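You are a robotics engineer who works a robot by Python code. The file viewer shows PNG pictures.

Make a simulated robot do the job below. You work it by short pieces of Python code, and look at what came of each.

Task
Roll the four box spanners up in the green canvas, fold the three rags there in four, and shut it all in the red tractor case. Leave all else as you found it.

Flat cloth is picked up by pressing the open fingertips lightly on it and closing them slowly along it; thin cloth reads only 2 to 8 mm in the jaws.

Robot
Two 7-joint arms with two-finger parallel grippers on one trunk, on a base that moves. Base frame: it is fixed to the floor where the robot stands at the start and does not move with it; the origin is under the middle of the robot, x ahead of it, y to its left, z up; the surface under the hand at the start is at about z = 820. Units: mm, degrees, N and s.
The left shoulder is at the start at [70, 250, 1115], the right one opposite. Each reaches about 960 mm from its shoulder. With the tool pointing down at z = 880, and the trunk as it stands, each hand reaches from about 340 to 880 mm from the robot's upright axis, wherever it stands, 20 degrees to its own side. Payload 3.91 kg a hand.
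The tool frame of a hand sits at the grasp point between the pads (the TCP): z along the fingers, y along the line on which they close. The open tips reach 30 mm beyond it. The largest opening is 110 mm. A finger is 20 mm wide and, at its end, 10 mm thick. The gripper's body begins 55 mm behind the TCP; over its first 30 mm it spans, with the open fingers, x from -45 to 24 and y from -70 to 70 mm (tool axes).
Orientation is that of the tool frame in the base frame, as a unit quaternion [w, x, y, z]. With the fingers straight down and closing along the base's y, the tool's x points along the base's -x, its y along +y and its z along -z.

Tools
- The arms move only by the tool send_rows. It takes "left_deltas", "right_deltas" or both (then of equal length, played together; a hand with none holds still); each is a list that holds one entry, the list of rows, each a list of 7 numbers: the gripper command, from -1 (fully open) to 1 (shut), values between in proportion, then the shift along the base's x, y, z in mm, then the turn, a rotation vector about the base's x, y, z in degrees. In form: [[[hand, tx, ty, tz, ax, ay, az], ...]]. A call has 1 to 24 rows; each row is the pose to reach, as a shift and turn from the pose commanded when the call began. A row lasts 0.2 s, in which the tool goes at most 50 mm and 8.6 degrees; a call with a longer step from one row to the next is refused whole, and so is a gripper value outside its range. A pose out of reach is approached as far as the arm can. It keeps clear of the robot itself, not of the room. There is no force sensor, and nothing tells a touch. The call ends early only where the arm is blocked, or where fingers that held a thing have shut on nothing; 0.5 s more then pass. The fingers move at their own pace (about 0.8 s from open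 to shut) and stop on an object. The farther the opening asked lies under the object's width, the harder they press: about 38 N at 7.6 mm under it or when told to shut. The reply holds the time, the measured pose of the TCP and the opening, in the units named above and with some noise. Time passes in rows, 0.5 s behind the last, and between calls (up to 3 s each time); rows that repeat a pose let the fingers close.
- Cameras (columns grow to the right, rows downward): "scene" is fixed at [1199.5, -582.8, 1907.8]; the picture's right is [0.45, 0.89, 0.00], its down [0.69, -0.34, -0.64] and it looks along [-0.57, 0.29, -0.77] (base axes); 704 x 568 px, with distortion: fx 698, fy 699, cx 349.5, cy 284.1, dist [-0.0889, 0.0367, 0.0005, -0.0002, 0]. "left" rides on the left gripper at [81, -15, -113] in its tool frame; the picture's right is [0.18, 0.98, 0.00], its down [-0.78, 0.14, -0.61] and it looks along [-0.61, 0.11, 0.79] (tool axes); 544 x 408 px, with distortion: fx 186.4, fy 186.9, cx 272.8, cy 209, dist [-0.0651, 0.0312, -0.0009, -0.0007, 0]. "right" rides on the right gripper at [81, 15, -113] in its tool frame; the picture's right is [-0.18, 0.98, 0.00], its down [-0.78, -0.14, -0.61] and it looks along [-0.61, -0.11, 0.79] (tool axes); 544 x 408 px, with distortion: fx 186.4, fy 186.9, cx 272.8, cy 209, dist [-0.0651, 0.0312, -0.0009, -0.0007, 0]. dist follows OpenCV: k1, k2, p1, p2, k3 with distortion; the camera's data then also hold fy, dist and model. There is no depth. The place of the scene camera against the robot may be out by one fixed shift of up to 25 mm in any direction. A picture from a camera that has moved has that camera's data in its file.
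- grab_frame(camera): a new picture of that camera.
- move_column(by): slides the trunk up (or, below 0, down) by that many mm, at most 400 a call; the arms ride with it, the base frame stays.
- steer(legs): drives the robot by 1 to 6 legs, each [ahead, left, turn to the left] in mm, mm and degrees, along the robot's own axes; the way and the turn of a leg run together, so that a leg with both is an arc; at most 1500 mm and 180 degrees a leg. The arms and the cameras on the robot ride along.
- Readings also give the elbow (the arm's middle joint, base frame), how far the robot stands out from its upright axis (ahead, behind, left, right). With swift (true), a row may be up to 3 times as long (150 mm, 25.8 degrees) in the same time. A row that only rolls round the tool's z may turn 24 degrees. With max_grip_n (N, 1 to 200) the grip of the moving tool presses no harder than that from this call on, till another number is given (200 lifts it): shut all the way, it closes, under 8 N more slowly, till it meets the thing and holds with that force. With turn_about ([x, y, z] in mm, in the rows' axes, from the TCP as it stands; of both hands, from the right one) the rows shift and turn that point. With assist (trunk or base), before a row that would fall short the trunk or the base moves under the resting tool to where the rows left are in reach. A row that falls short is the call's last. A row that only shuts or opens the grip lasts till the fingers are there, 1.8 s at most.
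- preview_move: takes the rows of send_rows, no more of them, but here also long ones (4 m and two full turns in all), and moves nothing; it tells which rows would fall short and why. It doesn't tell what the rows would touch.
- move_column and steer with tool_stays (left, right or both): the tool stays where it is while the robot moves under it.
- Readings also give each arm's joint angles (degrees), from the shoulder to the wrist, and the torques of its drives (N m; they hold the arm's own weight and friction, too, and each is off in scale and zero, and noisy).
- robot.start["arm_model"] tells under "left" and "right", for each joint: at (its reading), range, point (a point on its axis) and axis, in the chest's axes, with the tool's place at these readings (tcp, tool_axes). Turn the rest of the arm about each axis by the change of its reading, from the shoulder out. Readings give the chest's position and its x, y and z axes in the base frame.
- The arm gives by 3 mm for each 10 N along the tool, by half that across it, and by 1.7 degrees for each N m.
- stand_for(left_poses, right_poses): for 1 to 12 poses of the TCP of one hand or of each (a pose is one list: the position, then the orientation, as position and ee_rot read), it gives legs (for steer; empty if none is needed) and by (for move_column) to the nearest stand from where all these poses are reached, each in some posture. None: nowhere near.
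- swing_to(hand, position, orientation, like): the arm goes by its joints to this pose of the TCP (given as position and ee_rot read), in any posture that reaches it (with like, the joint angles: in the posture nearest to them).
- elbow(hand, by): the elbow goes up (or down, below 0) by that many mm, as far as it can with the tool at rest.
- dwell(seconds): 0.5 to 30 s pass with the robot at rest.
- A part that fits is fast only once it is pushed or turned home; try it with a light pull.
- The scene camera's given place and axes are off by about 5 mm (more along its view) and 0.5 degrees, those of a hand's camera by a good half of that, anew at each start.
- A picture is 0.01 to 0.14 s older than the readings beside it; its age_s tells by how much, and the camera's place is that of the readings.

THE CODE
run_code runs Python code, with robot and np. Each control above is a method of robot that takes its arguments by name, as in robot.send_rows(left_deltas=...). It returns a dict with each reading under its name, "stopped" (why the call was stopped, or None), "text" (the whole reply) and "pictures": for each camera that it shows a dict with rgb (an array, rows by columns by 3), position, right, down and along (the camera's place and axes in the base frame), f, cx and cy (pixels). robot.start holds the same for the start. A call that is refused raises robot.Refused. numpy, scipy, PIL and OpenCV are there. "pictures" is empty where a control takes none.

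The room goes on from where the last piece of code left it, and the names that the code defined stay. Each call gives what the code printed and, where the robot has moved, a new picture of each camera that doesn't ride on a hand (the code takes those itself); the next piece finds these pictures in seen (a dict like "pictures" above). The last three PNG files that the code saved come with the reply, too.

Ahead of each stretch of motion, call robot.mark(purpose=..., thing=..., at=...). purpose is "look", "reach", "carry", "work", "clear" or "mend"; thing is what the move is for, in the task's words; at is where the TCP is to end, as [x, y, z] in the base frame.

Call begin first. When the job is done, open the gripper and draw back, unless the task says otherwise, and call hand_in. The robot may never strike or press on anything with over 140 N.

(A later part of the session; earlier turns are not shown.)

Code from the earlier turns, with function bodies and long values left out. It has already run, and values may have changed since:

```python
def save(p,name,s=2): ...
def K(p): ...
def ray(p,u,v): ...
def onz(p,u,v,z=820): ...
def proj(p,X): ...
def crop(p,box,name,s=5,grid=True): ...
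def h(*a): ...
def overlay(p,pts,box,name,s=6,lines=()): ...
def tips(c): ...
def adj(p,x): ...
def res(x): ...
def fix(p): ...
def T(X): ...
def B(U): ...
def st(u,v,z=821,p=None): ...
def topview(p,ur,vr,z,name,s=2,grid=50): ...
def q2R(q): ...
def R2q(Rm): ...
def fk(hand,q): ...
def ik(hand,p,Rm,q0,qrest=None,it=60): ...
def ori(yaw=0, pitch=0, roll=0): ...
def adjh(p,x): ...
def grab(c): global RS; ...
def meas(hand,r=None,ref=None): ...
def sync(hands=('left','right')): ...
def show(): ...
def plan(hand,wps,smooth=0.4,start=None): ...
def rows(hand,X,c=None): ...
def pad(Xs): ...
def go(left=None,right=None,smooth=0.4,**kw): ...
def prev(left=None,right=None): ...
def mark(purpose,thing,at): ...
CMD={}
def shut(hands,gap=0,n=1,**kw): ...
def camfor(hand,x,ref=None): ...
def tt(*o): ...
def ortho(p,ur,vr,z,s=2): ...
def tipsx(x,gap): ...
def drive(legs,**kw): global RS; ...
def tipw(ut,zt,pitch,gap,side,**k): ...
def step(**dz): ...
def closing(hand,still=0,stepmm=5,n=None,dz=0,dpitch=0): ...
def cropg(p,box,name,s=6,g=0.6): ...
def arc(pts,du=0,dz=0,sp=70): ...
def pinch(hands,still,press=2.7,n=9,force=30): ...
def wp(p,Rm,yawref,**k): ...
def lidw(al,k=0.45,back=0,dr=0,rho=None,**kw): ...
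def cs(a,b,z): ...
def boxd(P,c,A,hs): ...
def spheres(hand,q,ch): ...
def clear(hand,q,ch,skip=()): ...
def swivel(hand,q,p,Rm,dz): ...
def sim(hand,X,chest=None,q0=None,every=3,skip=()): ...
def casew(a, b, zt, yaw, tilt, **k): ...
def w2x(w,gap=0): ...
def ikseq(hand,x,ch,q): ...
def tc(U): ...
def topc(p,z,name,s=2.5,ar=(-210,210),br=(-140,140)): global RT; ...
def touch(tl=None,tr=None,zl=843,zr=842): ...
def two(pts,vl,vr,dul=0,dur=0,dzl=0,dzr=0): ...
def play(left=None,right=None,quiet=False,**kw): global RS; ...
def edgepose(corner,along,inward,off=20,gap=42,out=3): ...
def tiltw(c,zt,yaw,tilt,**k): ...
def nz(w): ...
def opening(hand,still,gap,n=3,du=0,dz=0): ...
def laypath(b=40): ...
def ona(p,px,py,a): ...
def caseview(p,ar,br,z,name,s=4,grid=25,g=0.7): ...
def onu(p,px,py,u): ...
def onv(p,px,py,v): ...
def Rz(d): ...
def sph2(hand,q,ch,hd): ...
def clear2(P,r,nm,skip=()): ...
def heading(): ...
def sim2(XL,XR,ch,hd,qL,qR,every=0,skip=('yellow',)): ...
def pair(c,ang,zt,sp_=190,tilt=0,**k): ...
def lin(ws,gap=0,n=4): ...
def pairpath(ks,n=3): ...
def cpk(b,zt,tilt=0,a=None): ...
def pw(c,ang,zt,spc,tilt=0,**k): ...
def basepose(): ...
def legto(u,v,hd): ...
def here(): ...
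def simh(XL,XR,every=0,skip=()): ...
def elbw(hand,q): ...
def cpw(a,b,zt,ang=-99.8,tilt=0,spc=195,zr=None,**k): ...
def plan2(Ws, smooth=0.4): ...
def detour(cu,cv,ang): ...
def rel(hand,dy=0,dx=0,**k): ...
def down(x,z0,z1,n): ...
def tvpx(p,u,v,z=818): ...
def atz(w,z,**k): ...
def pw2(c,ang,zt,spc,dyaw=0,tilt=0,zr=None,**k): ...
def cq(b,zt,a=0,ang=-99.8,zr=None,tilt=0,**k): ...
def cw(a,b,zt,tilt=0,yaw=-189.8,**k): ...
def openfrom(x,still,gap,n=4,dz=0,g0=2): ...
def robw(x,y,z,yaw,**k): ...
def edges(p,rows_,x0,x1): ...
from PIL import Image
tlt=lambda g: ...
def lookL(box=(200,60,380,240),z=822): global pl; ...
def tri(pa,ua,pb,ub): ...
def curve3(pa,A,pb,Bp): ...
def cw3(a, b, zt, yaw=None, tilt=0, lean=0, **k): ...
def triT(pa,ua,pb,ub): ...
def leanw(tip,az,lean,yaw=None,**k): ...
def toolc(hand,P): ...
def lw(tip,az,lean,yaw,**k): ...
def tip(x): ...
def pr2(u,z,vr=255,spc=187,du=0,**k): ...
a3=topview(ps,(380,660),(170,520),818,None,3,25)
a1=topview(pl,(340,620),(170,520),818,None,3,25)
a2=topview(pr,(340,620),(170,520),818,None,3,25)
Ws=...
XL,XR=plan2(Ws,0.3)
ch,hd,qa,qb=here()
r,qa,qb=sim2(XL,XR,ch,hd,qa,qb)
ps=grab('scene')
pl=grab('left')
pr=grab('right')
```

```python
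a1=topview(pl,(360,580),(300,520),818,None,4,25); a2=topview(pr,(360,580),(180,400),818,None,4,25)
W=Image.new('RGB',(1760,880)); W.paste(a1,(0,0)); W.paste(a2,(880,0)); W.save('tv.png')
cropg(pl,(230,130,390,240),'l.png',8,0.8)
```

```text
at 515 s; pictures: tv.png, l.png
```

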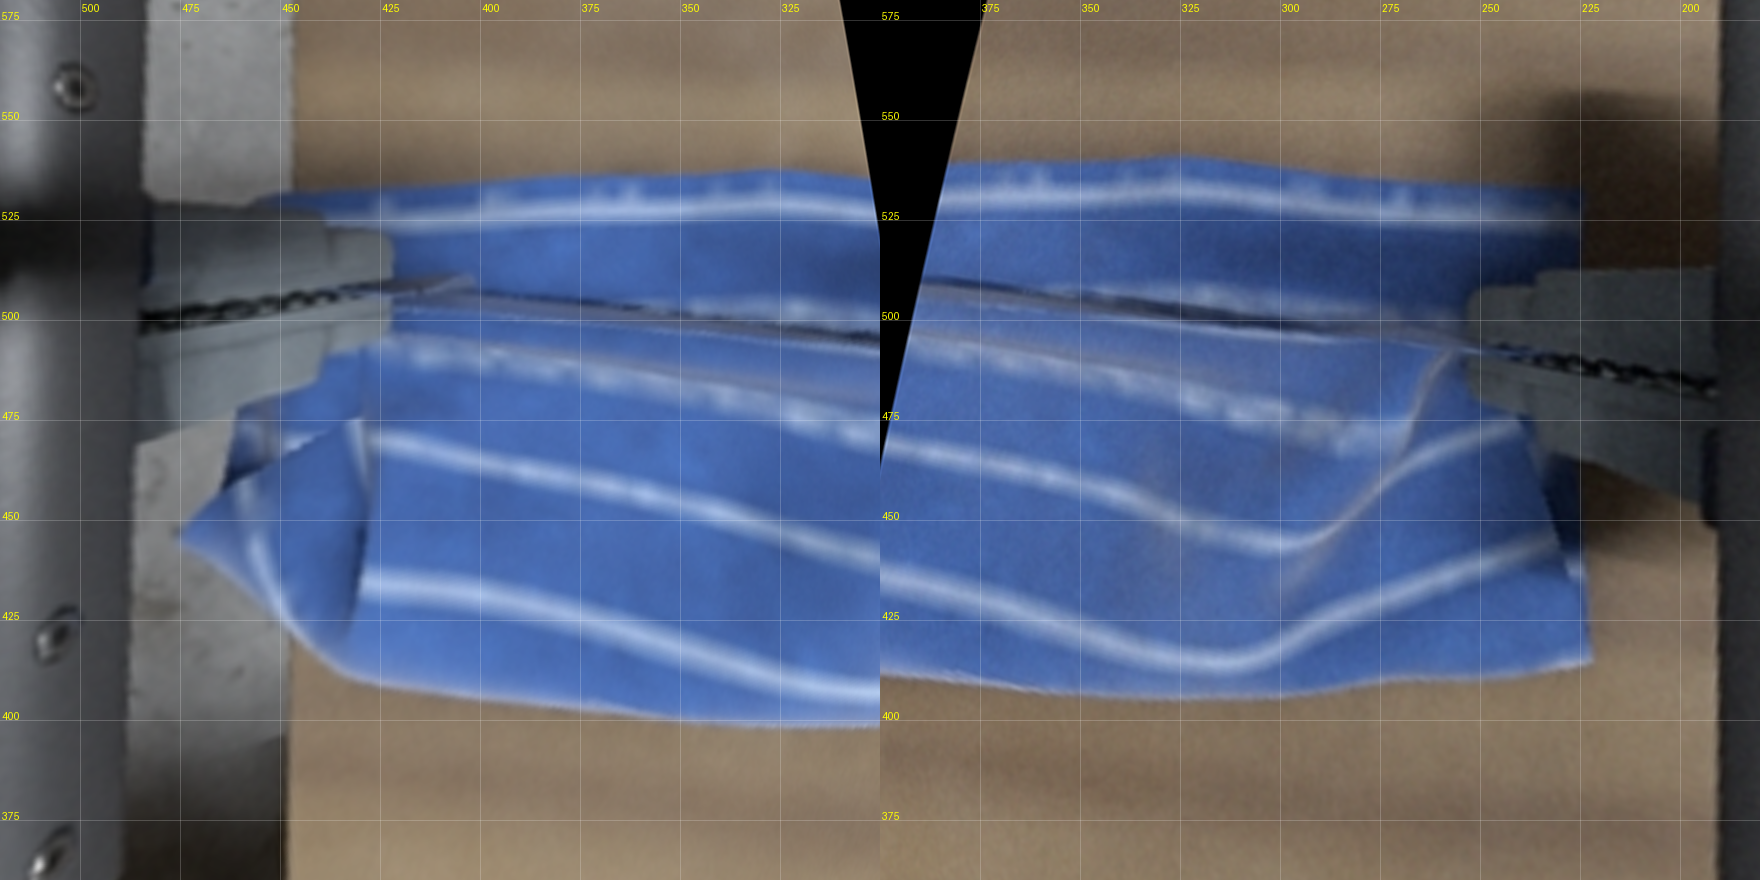

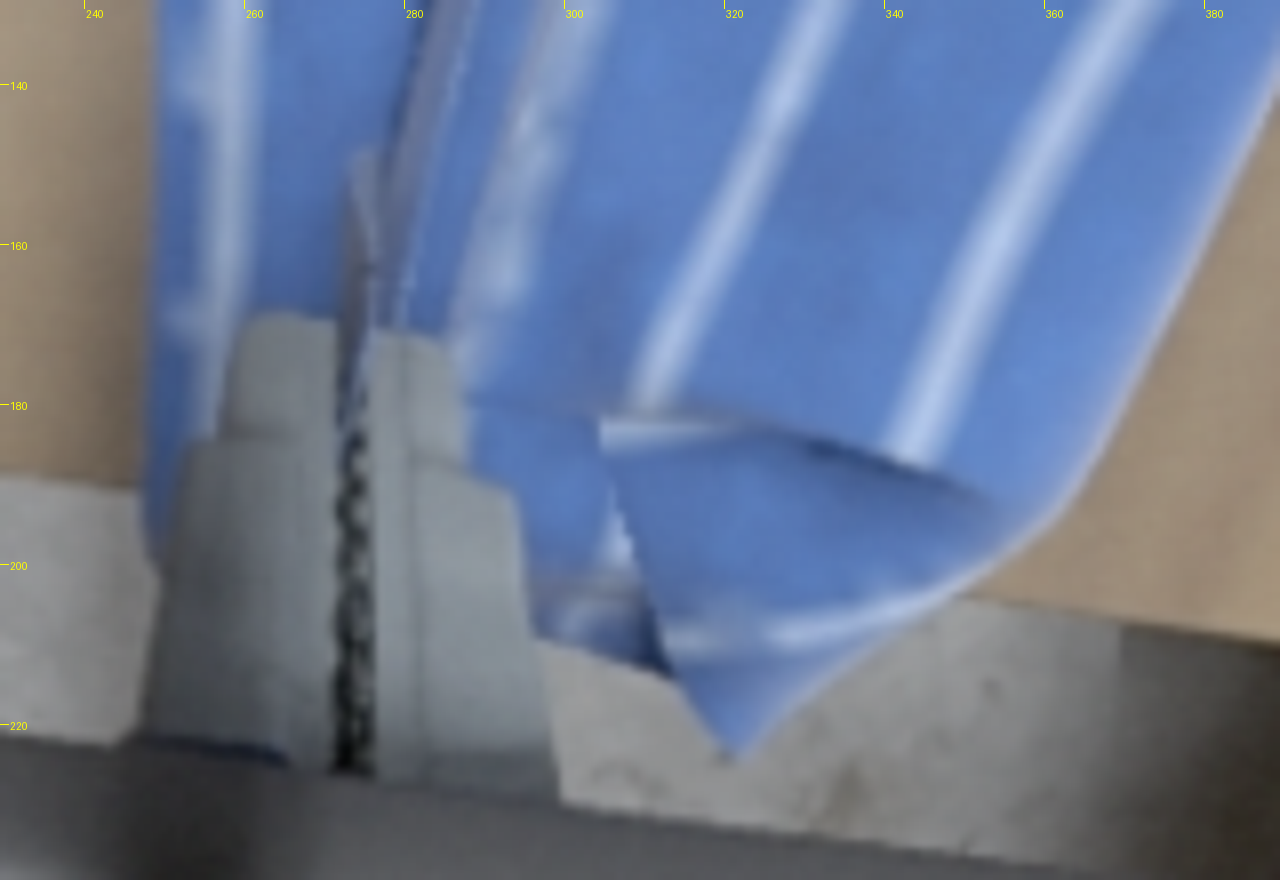

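```python
Ws=[pr2(485,890,vr=245,du=10,spc=185,sp=120),pr2(500,985,vr=262,du=0,spc=185,sp=150),pr2(580,1052,vr=280,du=-5,spc=185,sp=150),pr2(655,1052,vr=285,du=-5,spc=185,sp=130),
    pr2(650,1034,vr=285,du=-5,spc=185,sp=80),pr2(600,990,vr=280,du=-10,spc=185,sp=110),pr2(510,920,vr=268,du=-18,spc=185,sp=120),pr2(415,845,vr=258,du=-20,spc=185,sp=120)]
XL,XR=plan2(Ws,0.4)
ch,hd,qa,qb=here(); r,qa,qb=sim2(XL,XR,ch,hd,qa,qb,every=4); print(r, qa.round(), len(XL))
if r['left'][2]>3 and r['left'][0][0]>30 and r['right'][0][0]>30:
    mark('mend','blue rag',XR[-1])
    play(XL,XR)
    ps=grab('scene'); pl=grab('left'); pr=grab('right')
    save(pl,'l.png'); topview(ps,(360,700),(170,520),818,'tv.png',3,25); cropg(ps,(450,160,704,380),'s.png',4,0.8)
```

```text
0  l [  69.   46. -112.  104.   70.  -48.  151.] e0 (265, 'brL', 'wrist') r [  71.   24. -119.   99. -115.   32.   -2.] e0 (201, 'wallL', 'fore') 77
4  l [  77.   54. -110.  116.   75.  -56.  152.] e0 (233, 'brL', 'wrist') r [  80.   25. -116.  109. -111.   39.    2.] e0 (216, 'brR', 'elbow') 76
8  l [  87.   55. -105.  113.   88.  -64.  143.] e0 (169, 'brL', 'wrist') r [  89.   24. -110.  104.  -92.   45.   -9.] e0 (169, 'rod', 'wrist') 76
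12  l [  88.   48. -103.   96.   96.  -67.  132.] e0 (93, 'brL', 'wrist') r [  87.   20. -105.   87.  -80.   50.  -26.] e0 (76, 'rod', 'wrist') 77
16  l [  83.   51. -106.  102.   90.  -62.  137.] e0 (136, 'brL', 'wrist') r [  85.   21. -110.   93.  -87.   44.  -20.] e0 (131, 'rod', 'wrist') 77
20  l [  78.   54. -110.  112.   78.  -55.  147.] e0 (218, 'brL', 'wrist') r [  81.   22. -116.  101. -102.   38.   -6.] e0 (207, 'brR', 'elbow') 78
24  l [  71.   55. -114.  118.   63.  -50.  158.] e0 (307, 'brL', 'wrist') r [  74.   23. -119.  107. -122.   37.    9.] e0 (220, 'brR', 'elbow') 78
28  l [  64.   55. -116.  120.   52.  -48.  165.] e0 (365, 'brL', 'wrist') r [  67.   23. -119.  109. -133.   39.   16.] e0 (187, 'wallL', 'fore') 79
{'left': [(92, 'brL', 'wrist', 13), 0, 7], 'right': [(76, 'rod', 'wrist', 12), 0, 28], 'self': (76, 'cam', 'cam', 3)} [  64.   55. -116.  120.   52.  -48.  165.] 29
29 rows
left meas [393.8 450.7 874.9  88.2   0.1 -12.7   1.9] cmd [395.  449.2 874.3  88.    0.  -12.    0. ] 
   q [60.6, 56.9, -111.7, 120.2, 52.0, -49.5, 162.5] elbow [ 301.1  798.6 1249.1] tq [10.69, 9.7, 4.86, 2.4, -0.15, -0.8, 0.12]
right meas [415.3 249.6 872.7 -90.    0.1  25.6   1.9] cmd [415.  244.8 872.  -90.    0.   26.    0. ] 
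   q [66.2, 22.8, -118.0, 108.9, -133.5, 40.4, 15.6] elbow [ 459.6 -162.  1210. ] tq [19.32, 2.24, 6.78, 3.58, -0.18, 0.06, -0.02]
t 522.2 chest [  46.5  219.7 1370.1] base [107.2, 193.4, -17.5]
at 522 s; pictures: scene, l.png, tv.png, s.png
```

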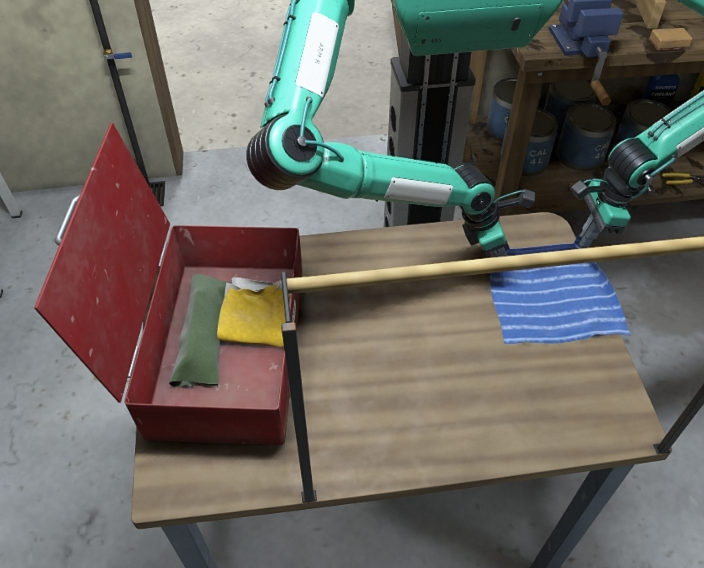

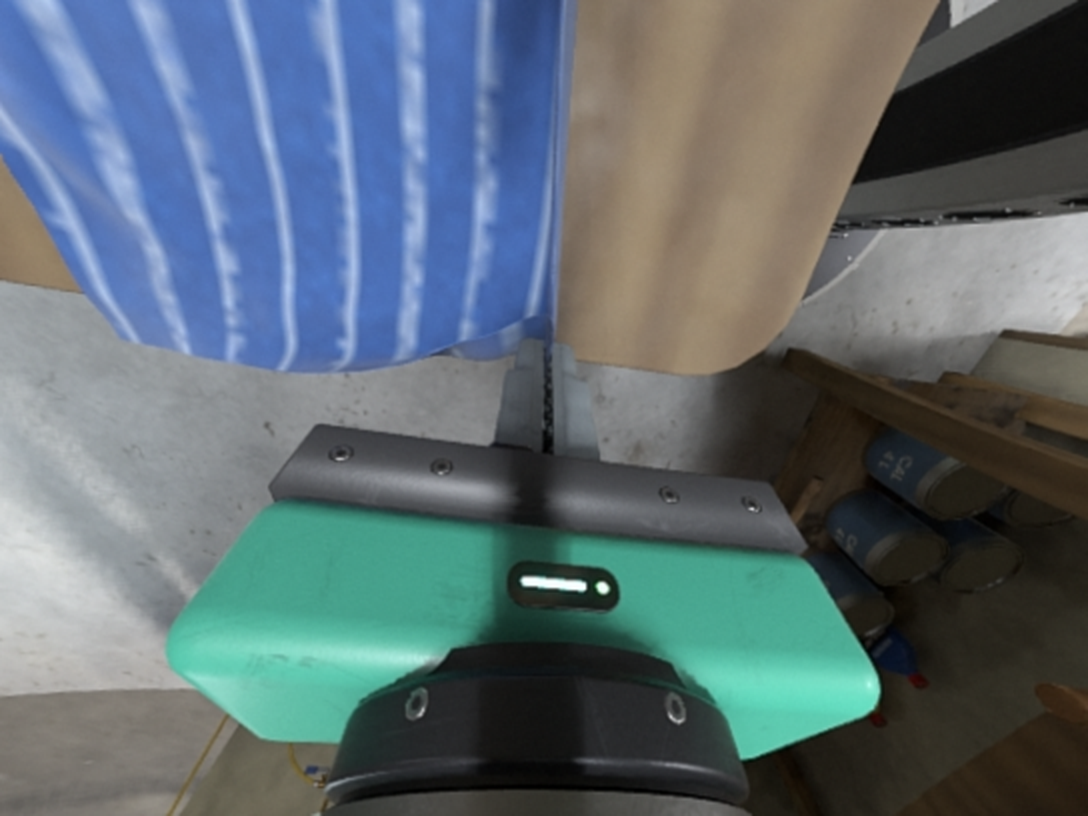

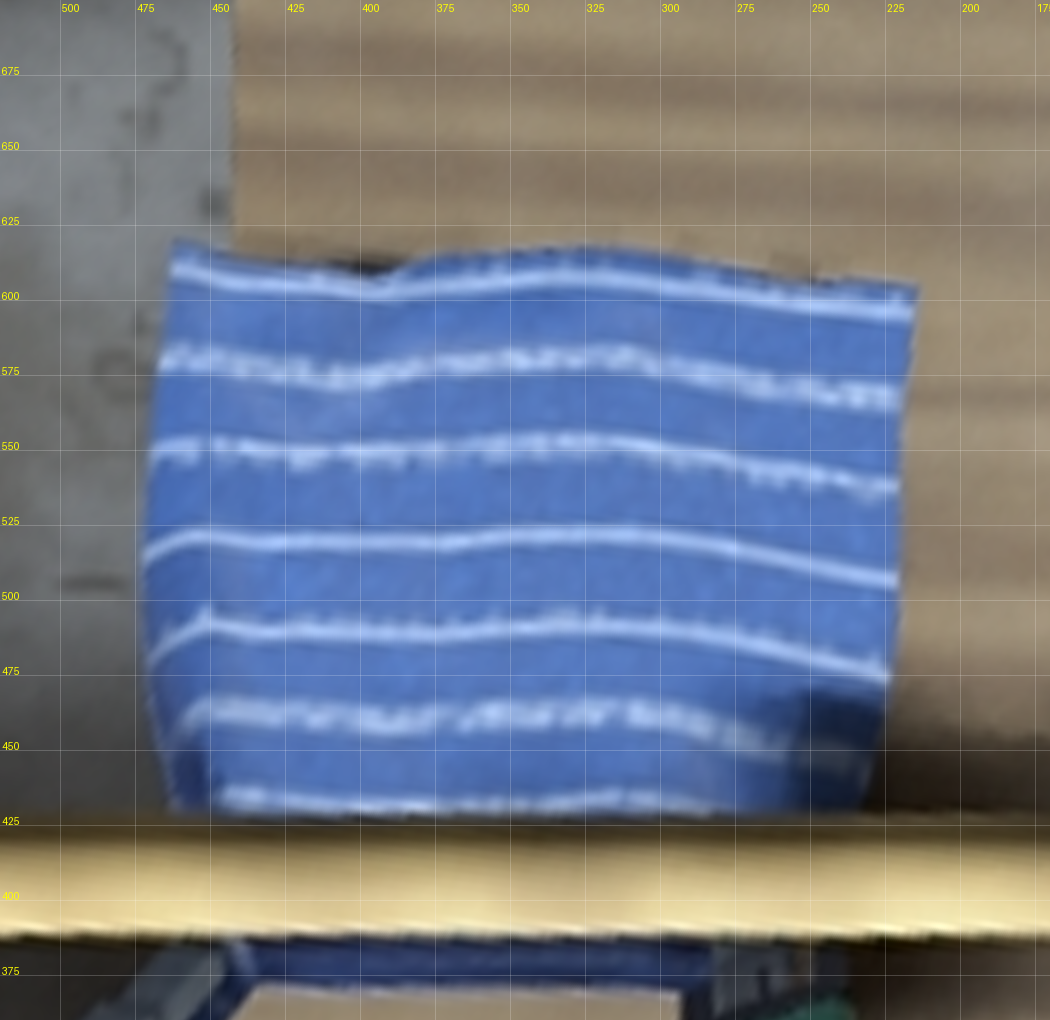

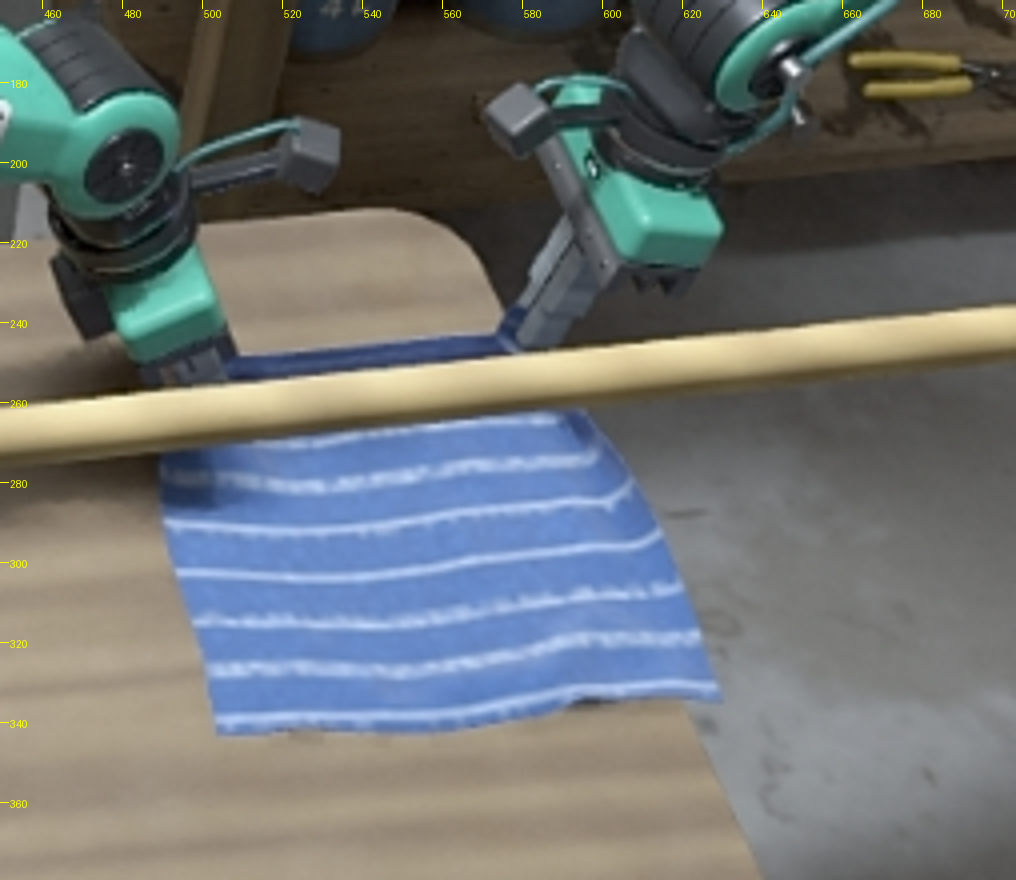

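```python
x0=w2x(lw([393,443,836],90,12,88),0)
o=openfrom(x0,1,34,n=3,dz=0)
print(tip(x0).round(),tip(o[-1]).round(), ori(*x0[3:6])[:,1].round(2))
ch,hd,qa,qb=here()
for Y,ln in ((0,65),(-180,65),(0,75)):
    X=plan('left',[lw([385,500,880],90,30,60,gap=40),lw([385,530,845],90,ln,Y)],start=o[-1])
    r,q1,_=sim2(X,CMD['right'][None],ch,hd,qa,qb); print(Y,ln,len(X),q1.round(),r['left'])
    X2=plan('left',[lw([385,450,822],90,ln,Y),lw([410,450,900],90,ln,Y+45),lw([490,450,935],90,ln,Y+90),lw([570,450,900],90,ln,Y+135),lw([595,450,825],90,ln,Y+180)],start=X[-1])
    r,q2,_=sim2(X2,CMD['right'][None],ch,hd,q1,qb); print('   ',len(X2),q2.round(),r['left'])
```

```text
[393. 443. 836.] [409. 442. 836.] [-1.  0. -0.]
0 65 16 [ 32.  69. -88.  90. 160. -50. -47.] [(358, 'brL', 'wrist', 0), 0, 4]
    27 [ 50.  43. -96.  60. 163. -58. 144.] [(204, 'postL', 'cam', 23), 0, 1]
-180 65 38 [ -15.   25.   12.   90.   90.  -97. -171.] [(358, 'brL', 'wrist', 0), 119, 1]
    27 [ 18.  20.  -7.  60.  86. -89. -14.] [(221, 'postL', 'box', 26), 118, 1]
0 75 16 [ 21.  65. -76.  82. 163. -62. -50.] [(358, 'brL', 'wrist', 0), 1, 1]
    27 [ 43.  38. -84.  50. 163. -70. 140.] [(210, 'postL', 'cam', 24), 0, 1]
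at 522 s; pictures: none, as the robot has not moved
```

```python
o=openfrom(x0,0,34,n=3,dz=0)
for az,ln in ((90,55),(105,58),(115,60),(75,58)):
    Y=az-90
    X=plan('left',[lw([385,490,875],90,25,65,gap=40),lw([385,525,850],az,ln,Y)],start=o[-1])
    r,q1,_=sim2(X,CMD['right'][None],ch,hd,qa,qb); print(az,ln,len(X),q1.round(),r['left'])
    X2=plan('left',[lw([385,450,822],az,ln,Y)],start=X[-1]); r,q2,_=sim2(X2,CMD['right'][None],ch,hd,q1,qb); print('   ',q2.round(),r['left'])
    X3=plan('left',[lw([410,450,900],az,ln,Y+45),lw([490,450,935],az,ln,Y+80),lw([570,450,900],az,ln,Y+105),lw([595,450,835],az,ln,Y+120)],start=X2[-1])
    r,q3,_=sim2(X3,CMD['right'][None],ch,hd,q2,qb); print('   ',q3.round(),r['left'])
```

```text
90 55 15 [ 39.  72. -94.  98. 149. -39. -35.] [(371, 'brL', 'wrist', 0), 0, 12]
    [ 39.  64. -97.  99. 145. -30. -30.] [(420, 'postL', 'box', 3), 0, 16]
    [  61.   45. -111.   69.  163.  -46.   89.] [(195, 'postL', 'cam', 17), 0, 1]
105 58 14 [ 21.  74. -79. 101. 163. -30. -43.] [(371, 'brL', 'wrist', 0), 0, 1]
    [ 22.  66. -83. 102. 159. -20. -40.] [(440, 'postL', 'box', 3), 0, 2]
    [ 51.  50. -98.  77. 163. -33.  92.] [(227, 'postL', 'cam', 16), 0, 1]
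115 60 13 [ -6.  72. -51. 104. 163. -25. -43.] [(371, 'brL', 'wrist', 0), 0, 1]
    [  0.  64. -59. 104. 156. -16. -38.] [(455, 'postL', 'box', 3), 0, 2]
    [ 42.  53. -87.  82. 163. -24.  93.] [(248, 'postL', 'cam', 17), 0, 1]
75 58 17 [ 45.  67. -97.  91. 144. -54. -38.] [(371, 'brL', 'wrist', 0), 0, 12]
    [ 43.  59. -99.  92. 142. -45. -34.] [(393, 'postL', 'wrist', 3), 0, 20]
    [  63.   37. -114.   56.  163.  -64.   81.] [(171, 'postL', 'cam', 17), 0, 1]
at 522 s; pictures: none, as the robot has not moved
```

```python
AZL=82; LN=56; YL=AZL-90
X=plan('left',[lw([388,475,872],90,20,75,gap=40),lw([392,525,852],AZL,LN,YL)],start=o[-1])
X=np.vstack([[x0],o,X])
prev(X,None)
mark('clear','blue rag',X[-1])
play(X,None)
ps=grab('scene'); pl=grab('left')
save(pl,'l.png'); cropg(ps,(450,160,704,380),'s.png',4,0.8)
```

```text
every row is in reach
20 rows
left meas [394.2 551.  868.2  -4.4   6.6 -55.9  39.8] cmd [395.5 549.6 868.8  -4.5   6.6 -55.7  40. ] 
   q [41.7, 69.6, -94.4, 94.6, 144.8, -47.1, -34.7] elbow [ 203.8  839.9 1251.1] tq [9.02, 15.87, 5.96, 1.78, 0.43, -0.5, 0.16]
right meas [415.  247.8 872.3 -90.1  -0.   25.9   1.9] cmd [415.  244.8 872.  -90.    0.   26.    0. ] 
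   q [66.1, 23.2, -118.0, 109.0, -133.9, 40.0, 15.6] elbow [ 458.8 -165.3 1210. ] tq [19.54, 0.74, 7.76, 4.6, -0.19, -0.65, 0.02]
t 527.6 chest [  46.2  220.2 1369.9] base [107.1, 193.4, -17.5]
at 528 s; pictures: scene, l.png, s.png
```

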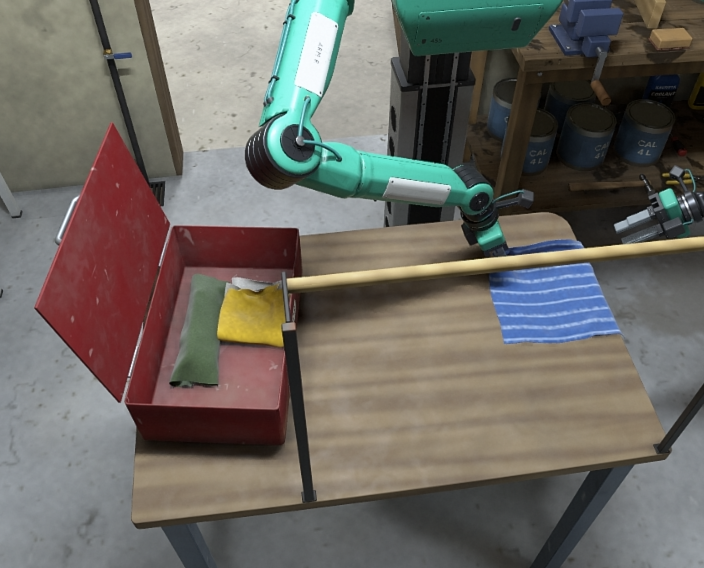

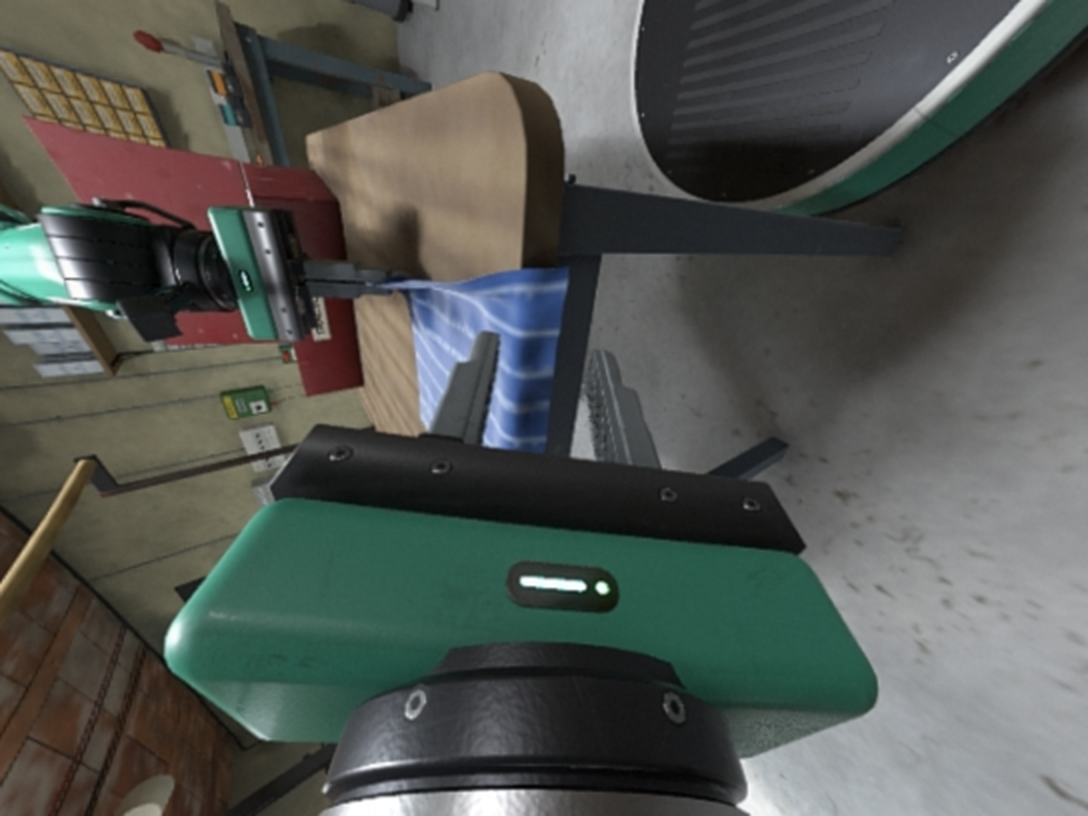

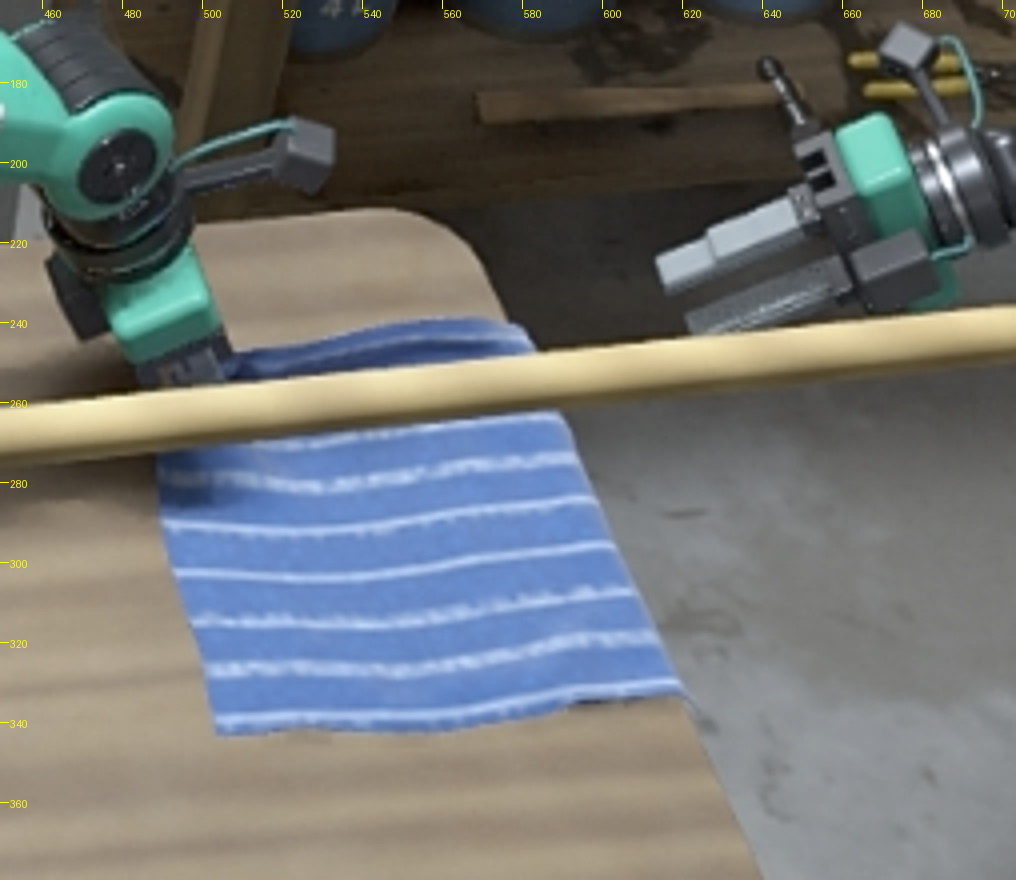

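```python
cropg(pl,(200,110,320,235),'l.png',9,0.8)
def onvT(p,u,v,vv):
    o,d=ray(p,u,v); o=T(o); d=T(d); return o+d*(vv-o[1])/d[1]
print(T(pl['position']).round())
for px in [(261,120),(278,120),(260,134),(284,134),(280,170),(277,200),(274,222)]:
    print(px,[onvT(pl,*px,vv).round(0).tolist() for vv in (447,455,465,475)])
pr=grab('right'); save(pr,'r.png')
```

```text
[327. 650. 944.]
(261, 120) [[352.0, 447.0, 816.0], [351.0, 455.0, 821.0], [350.0, 465.0, 827.0], [348.0, 475.0, 833.0]]
(278, 120) [[351.0, 447.0, 791.0], [350.0, 455.0, 797.0], [349.0, 465.0, 804.0], [348.0, 475.0, 812.0]]
(260, 134) [[368.0, 447.0, 816.0], [366.0, 455.0, 821.0], [364.0, 465.0, 827.0], [362.0, 475.0, 834.0]]
(284, 134) [[368.0, 447.0, 778.0], [367.0, 455.0, 785.0], [365.0, 465.0, 793.0], [363.0, 475.0, 801.0]]
(280, 170) [[419.0, 447.0, 778.0], [415.0, 455.0, 784.0], [410.0, 465.0, 792.0], [406.0, 475.0, 800.0]]
(277, 200) [[469.0, 447.0, 776.0], [463.0, 455.0, 783.0], [456.0, 465.0, 791.0], [449.0, 475.0, 799.0]]
(274, 222) [[512.0, 447.0, 776.0], [505.0, 455.0, 783.0], [496.0, 465.0, 791.0], [487.0, 475.0, 799.0]]
at 528 s; pictures: l.png, r.png
```

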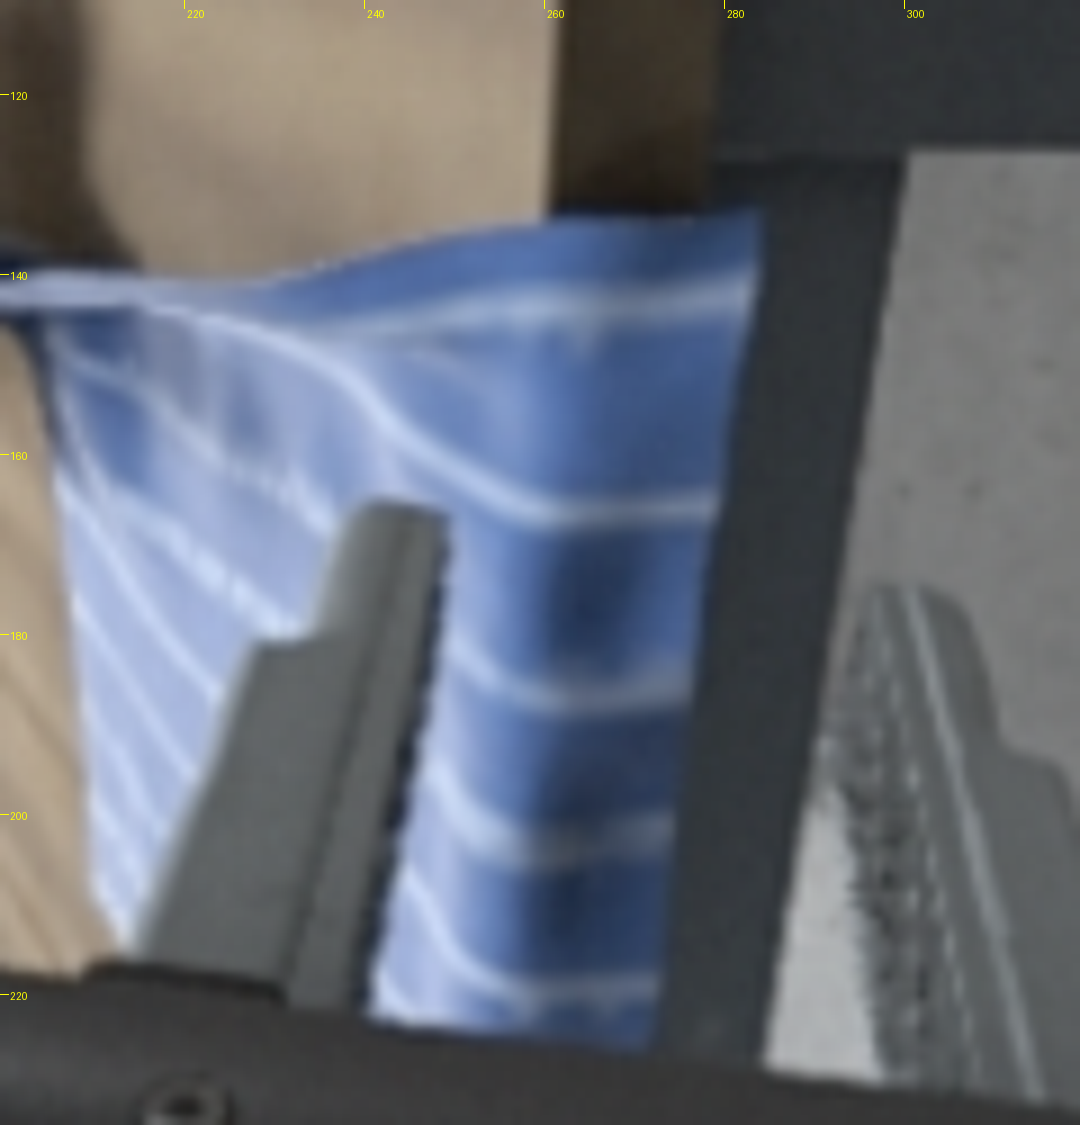

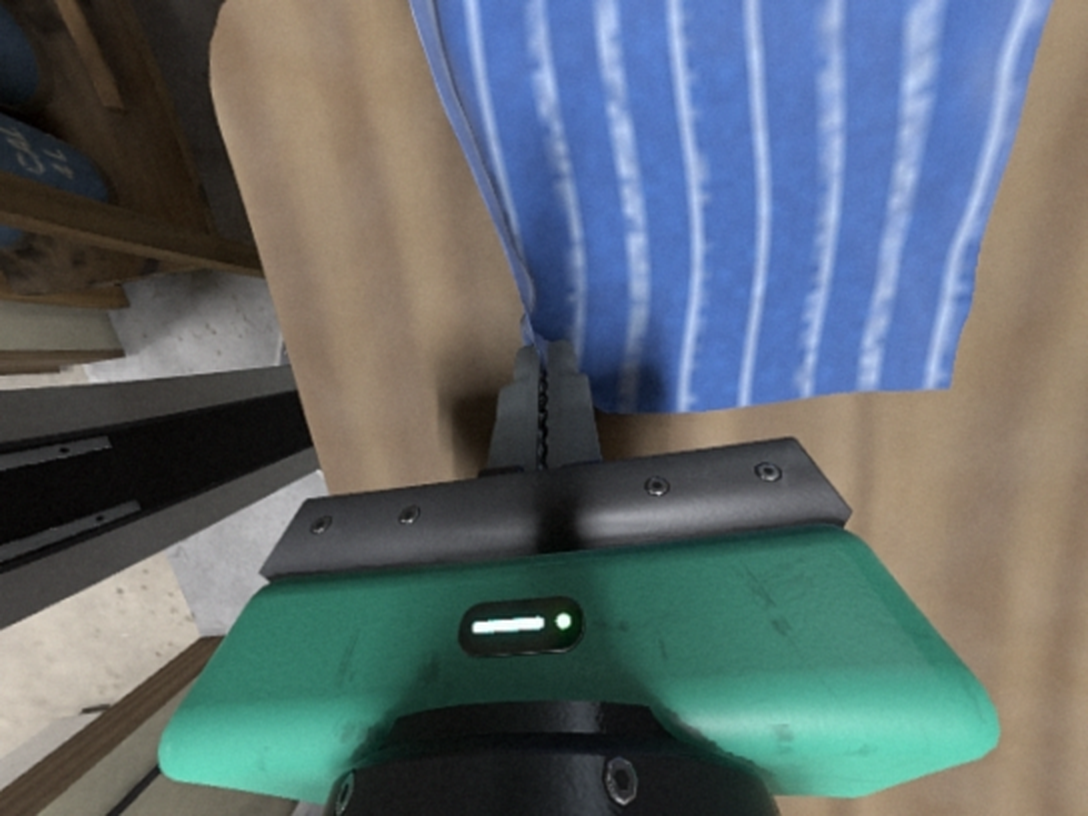

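```python
def lowp(u,v,z,g,yaw=None,az=None,ln=None):
    az=AZL if az is None else az; ln=LN if ln is None else ln; yaw=az-90 if yaw is None else yaw
    w=lw([0,0,0],az,ln,yaw); Rm=ori(w['yaw'],w['pitch'],w['roll'])
    return lw(np.array([u,v,z])-g/2*Rm[:,1],az,ln,yaw,gap=g)
ug=380
Wp=[{**lowp(ug+4,492,778,64),'sp':110},{**lowp(ug,452,776,64),'sp':60}]
X=plan('left',Wp,smooth=0.3); print(X[-1].round(1), tip(X[-1]).round(1))
prev(X,None)
mark('reach','blue rag',X[-1])
play(X,None)
pl=grab('left'); cropg(pl,(190,100,350,240),'l.png',8,0.7); ps=grab('scene'); cropg(ps,(500,160,704,330),'s.png',5,0.8)
```

```text
[381.  458.9 819.3  -4.5   6.6 -55.7  64. ] [377.5 434.3 802.5]
every row is in reach
9 rows
left meas [380.1 459.8 818.9  -4.6   6.6 -55.8  62.7] cmd [381.  458.9 819.3  -4.5   6.6 -55.7  64. ] 
   q [38.7, 59.8, -96.8, 95.1, 141.7, -35.7, -31.8] elbow [ 235.6  808.2 1196.9] tq [9.63, 14.21, 5.82, 3.27, 0.51, -0.56, 0.07]
right meas [415.  247.8 872.3 -90.1  -0.   25.9   1.9] cmd [415.  244.8 872.  -90.    0.   26.    0. ] 
   q [66.2, 23.2, -117.9, 109.1, -133.8, 40.1, 15.6] elbow [ 458.8 -165.2 1209.1] tq [19.23, 0.44, 7.9, 4.46, -0.17, -0.69, -0.01]
t 529.8 chest [  46.1  219.9 1368.8] base [107.1, 193.4, -17.5]
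at 530 s; pictures: scene, l.png, s.png
```

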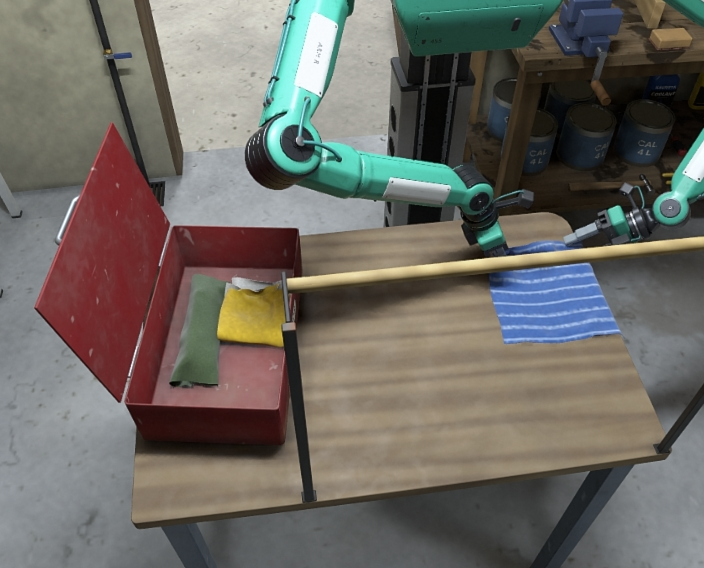

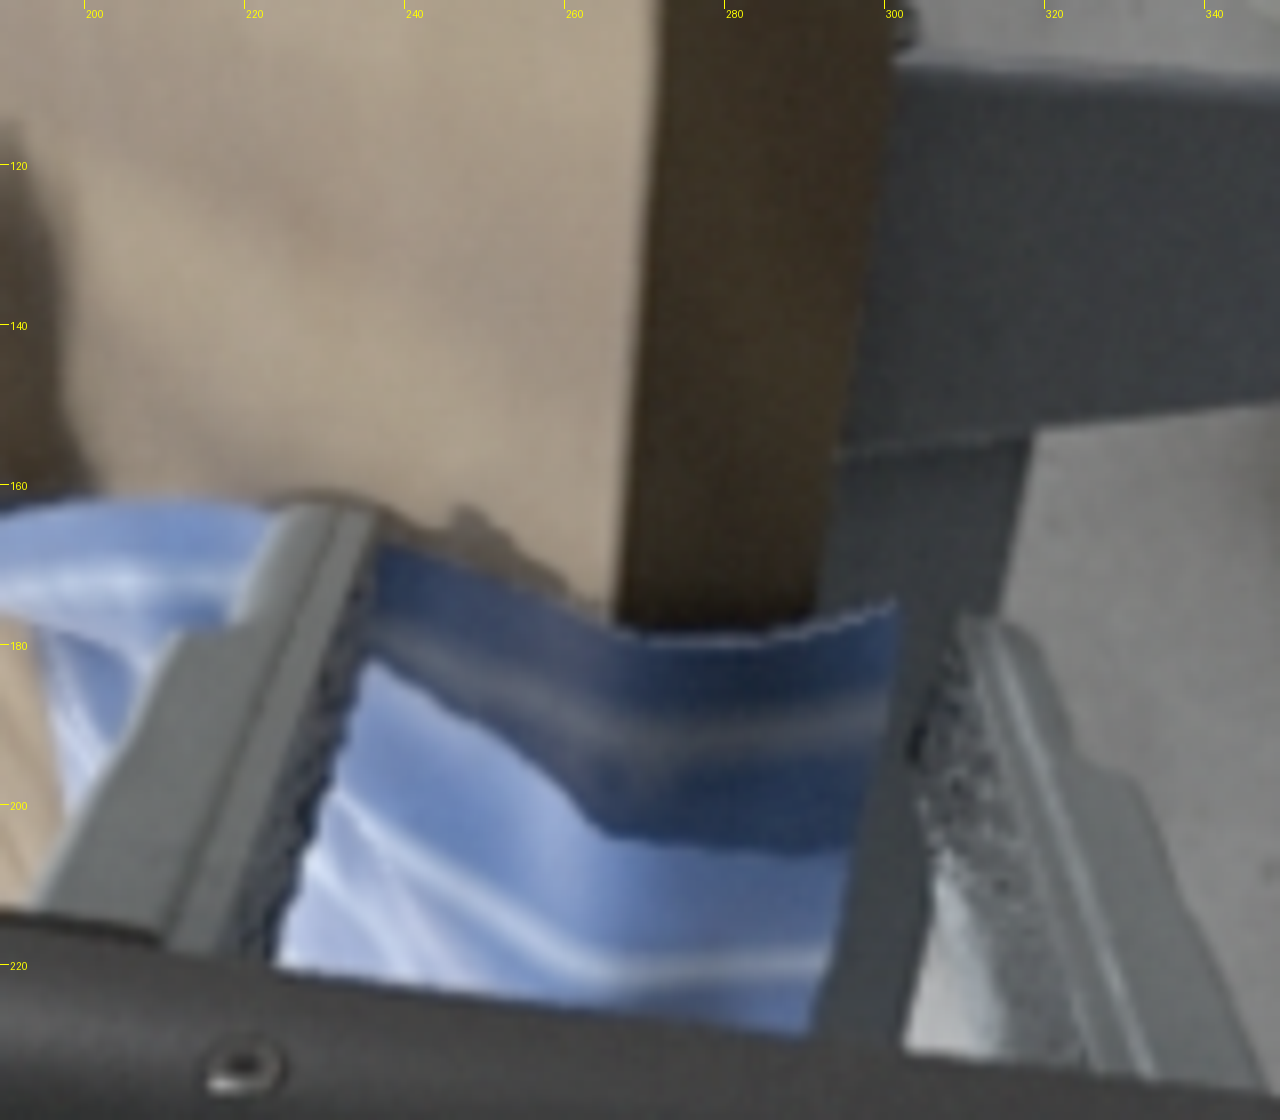

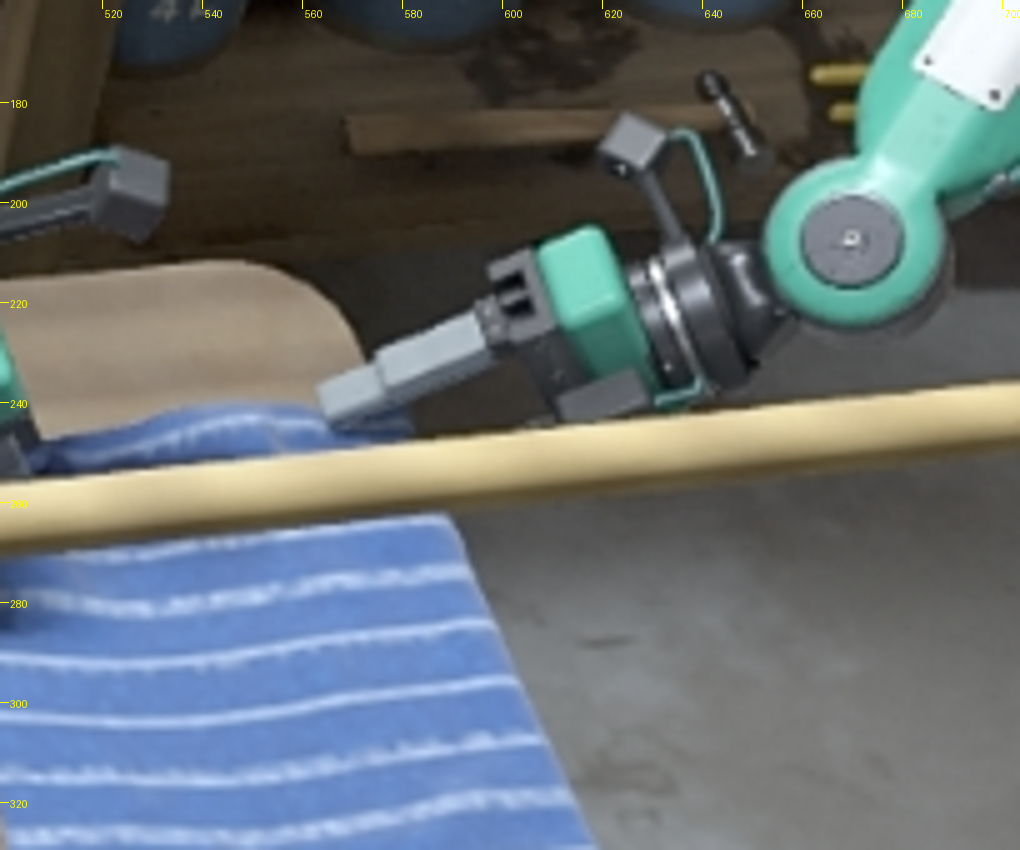

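```python
print(T(pl['position']).round())
for px in [(301.5,175),(297,200),(266,177),(291,177)]:
    print(px,[onvT(pl,*px,vv).round(0).tolist() for vv in (447,452,458,465,475)])
m=meas('left'); Rm=ori(*m[3:6])
for x_ in (10,-10):
    P=m[:3]+Rm@np.array([x_,31.3,30]); print(P.round(1),proj(pl,B(P)).round(1))
```

```text
[312. 559. 894.]
(301.5, 175) [[371.0, 447.0, 777.0], [368.0, 452.0, 783.0], [365.0, 458.0, 789.0], [361.0, 465.0, 796.0], [356.0, 475.0, 807.0]]
(297, 200) [[397.0, 447.0, 777.0], [393.0, 452.0, 782.0], [388.0, 458.0, 789.0], [383.0, 465.0, 796.0], [375.0, 475.0, 807.0]]
(266, 177) [[367.0, 447.0, 816.0], [365.0, 452.0, 820.0], [362.0, 458.0, 824.0], [358.0, 465.0, 829.0], [353.0, 475.0, 836.0]]
(291, 177) [[371.0, 447.0, 790.0], [368.0, 452.0, 794.0], [365.0, 458.0, 800.0], [362.0, 465.0, 807.0], [356.0, 475.0, 816.0]]
[369.3 453.9 776.2] [[308.2 175.9]]
[389.1 451.1 776.2] [[302.  194.7]]
at 530 s; pictures: none, as the robot has not moved
```

```python
def campose(p,m0,m1):
    # picture dict p taken at hand state m0 -> same camera at state m1
    R0=ori(*m0[3:6]); R1=ori(*m1[3:6]); q=dict(p); M=R1@R0.T
    q['position']=B(m1[:3]+M@(T(p['position'])-m0[:3]))
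    for k in ('right','down','along'): q[k]=B(M@T(p[k]))
    return q
p1=campose(pl,meas('left'),np.array([394.2,551.,868.2,-4.4,6.6,-55.9]))
print(triT(p1,(300.5,126.5),pl,(318.5,153)), triT(p1,(284,133),pl,(301.5,175)))
```

```text
(array([363.8, 412.5, 718.6]), 1.2) (array([364.5, 458.7, 788.5]), 0.9)
at 530 s; pictures: none, as the robot has not moved
```

```python
ug=377
seq=[(444,776,64),(443,780,60),(446,784,54),(451,790,47),(455,796,40),(459,802,33),(462,808,26)]
X=np.array([w2x(lowp(ug,v,z,g),g) for v,z,g in seq])
play(X,None,max_grip_n=25)
pl=grab('left'); cropg(pl,(190,100,350,240),'l.png',8,0.7)
```

```text
7 rows
left meas [379.  480.6 835.9  -4.5   6.6 -56.   25.5] cmd [379.4 479.4 835.6  -4.5   6.6 -55.7  26. ] 
   q [40.0, 63.0, -97.2, 96.6, 143.0, -37.7, -32.8] elbow [ 226.6  819.  1216. ] tq [9.42, 14.31, 5.41, 2.63, 0.43, -0.47, 0.09]
right meas [415.  247.8 871.9 -90.1  -0.   25.9   1.9] cmd [415.  244.8 872.  -90.    0.   26.    0. ] 
   q [66.1, 23.2, -118.0, 109.0, -133.9, 40.0, 15.6] elbow [ 458.8 -165.2 1209.1] tq [18.96, 0.45, 7.59, 4.4, -0.26, -0.71, 0.03]
t 531.7 chest [  46.3  219.9 1369.3] base [107.2, 193.4, -17.5]
at 532 s; pictures: scene, l.png
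```

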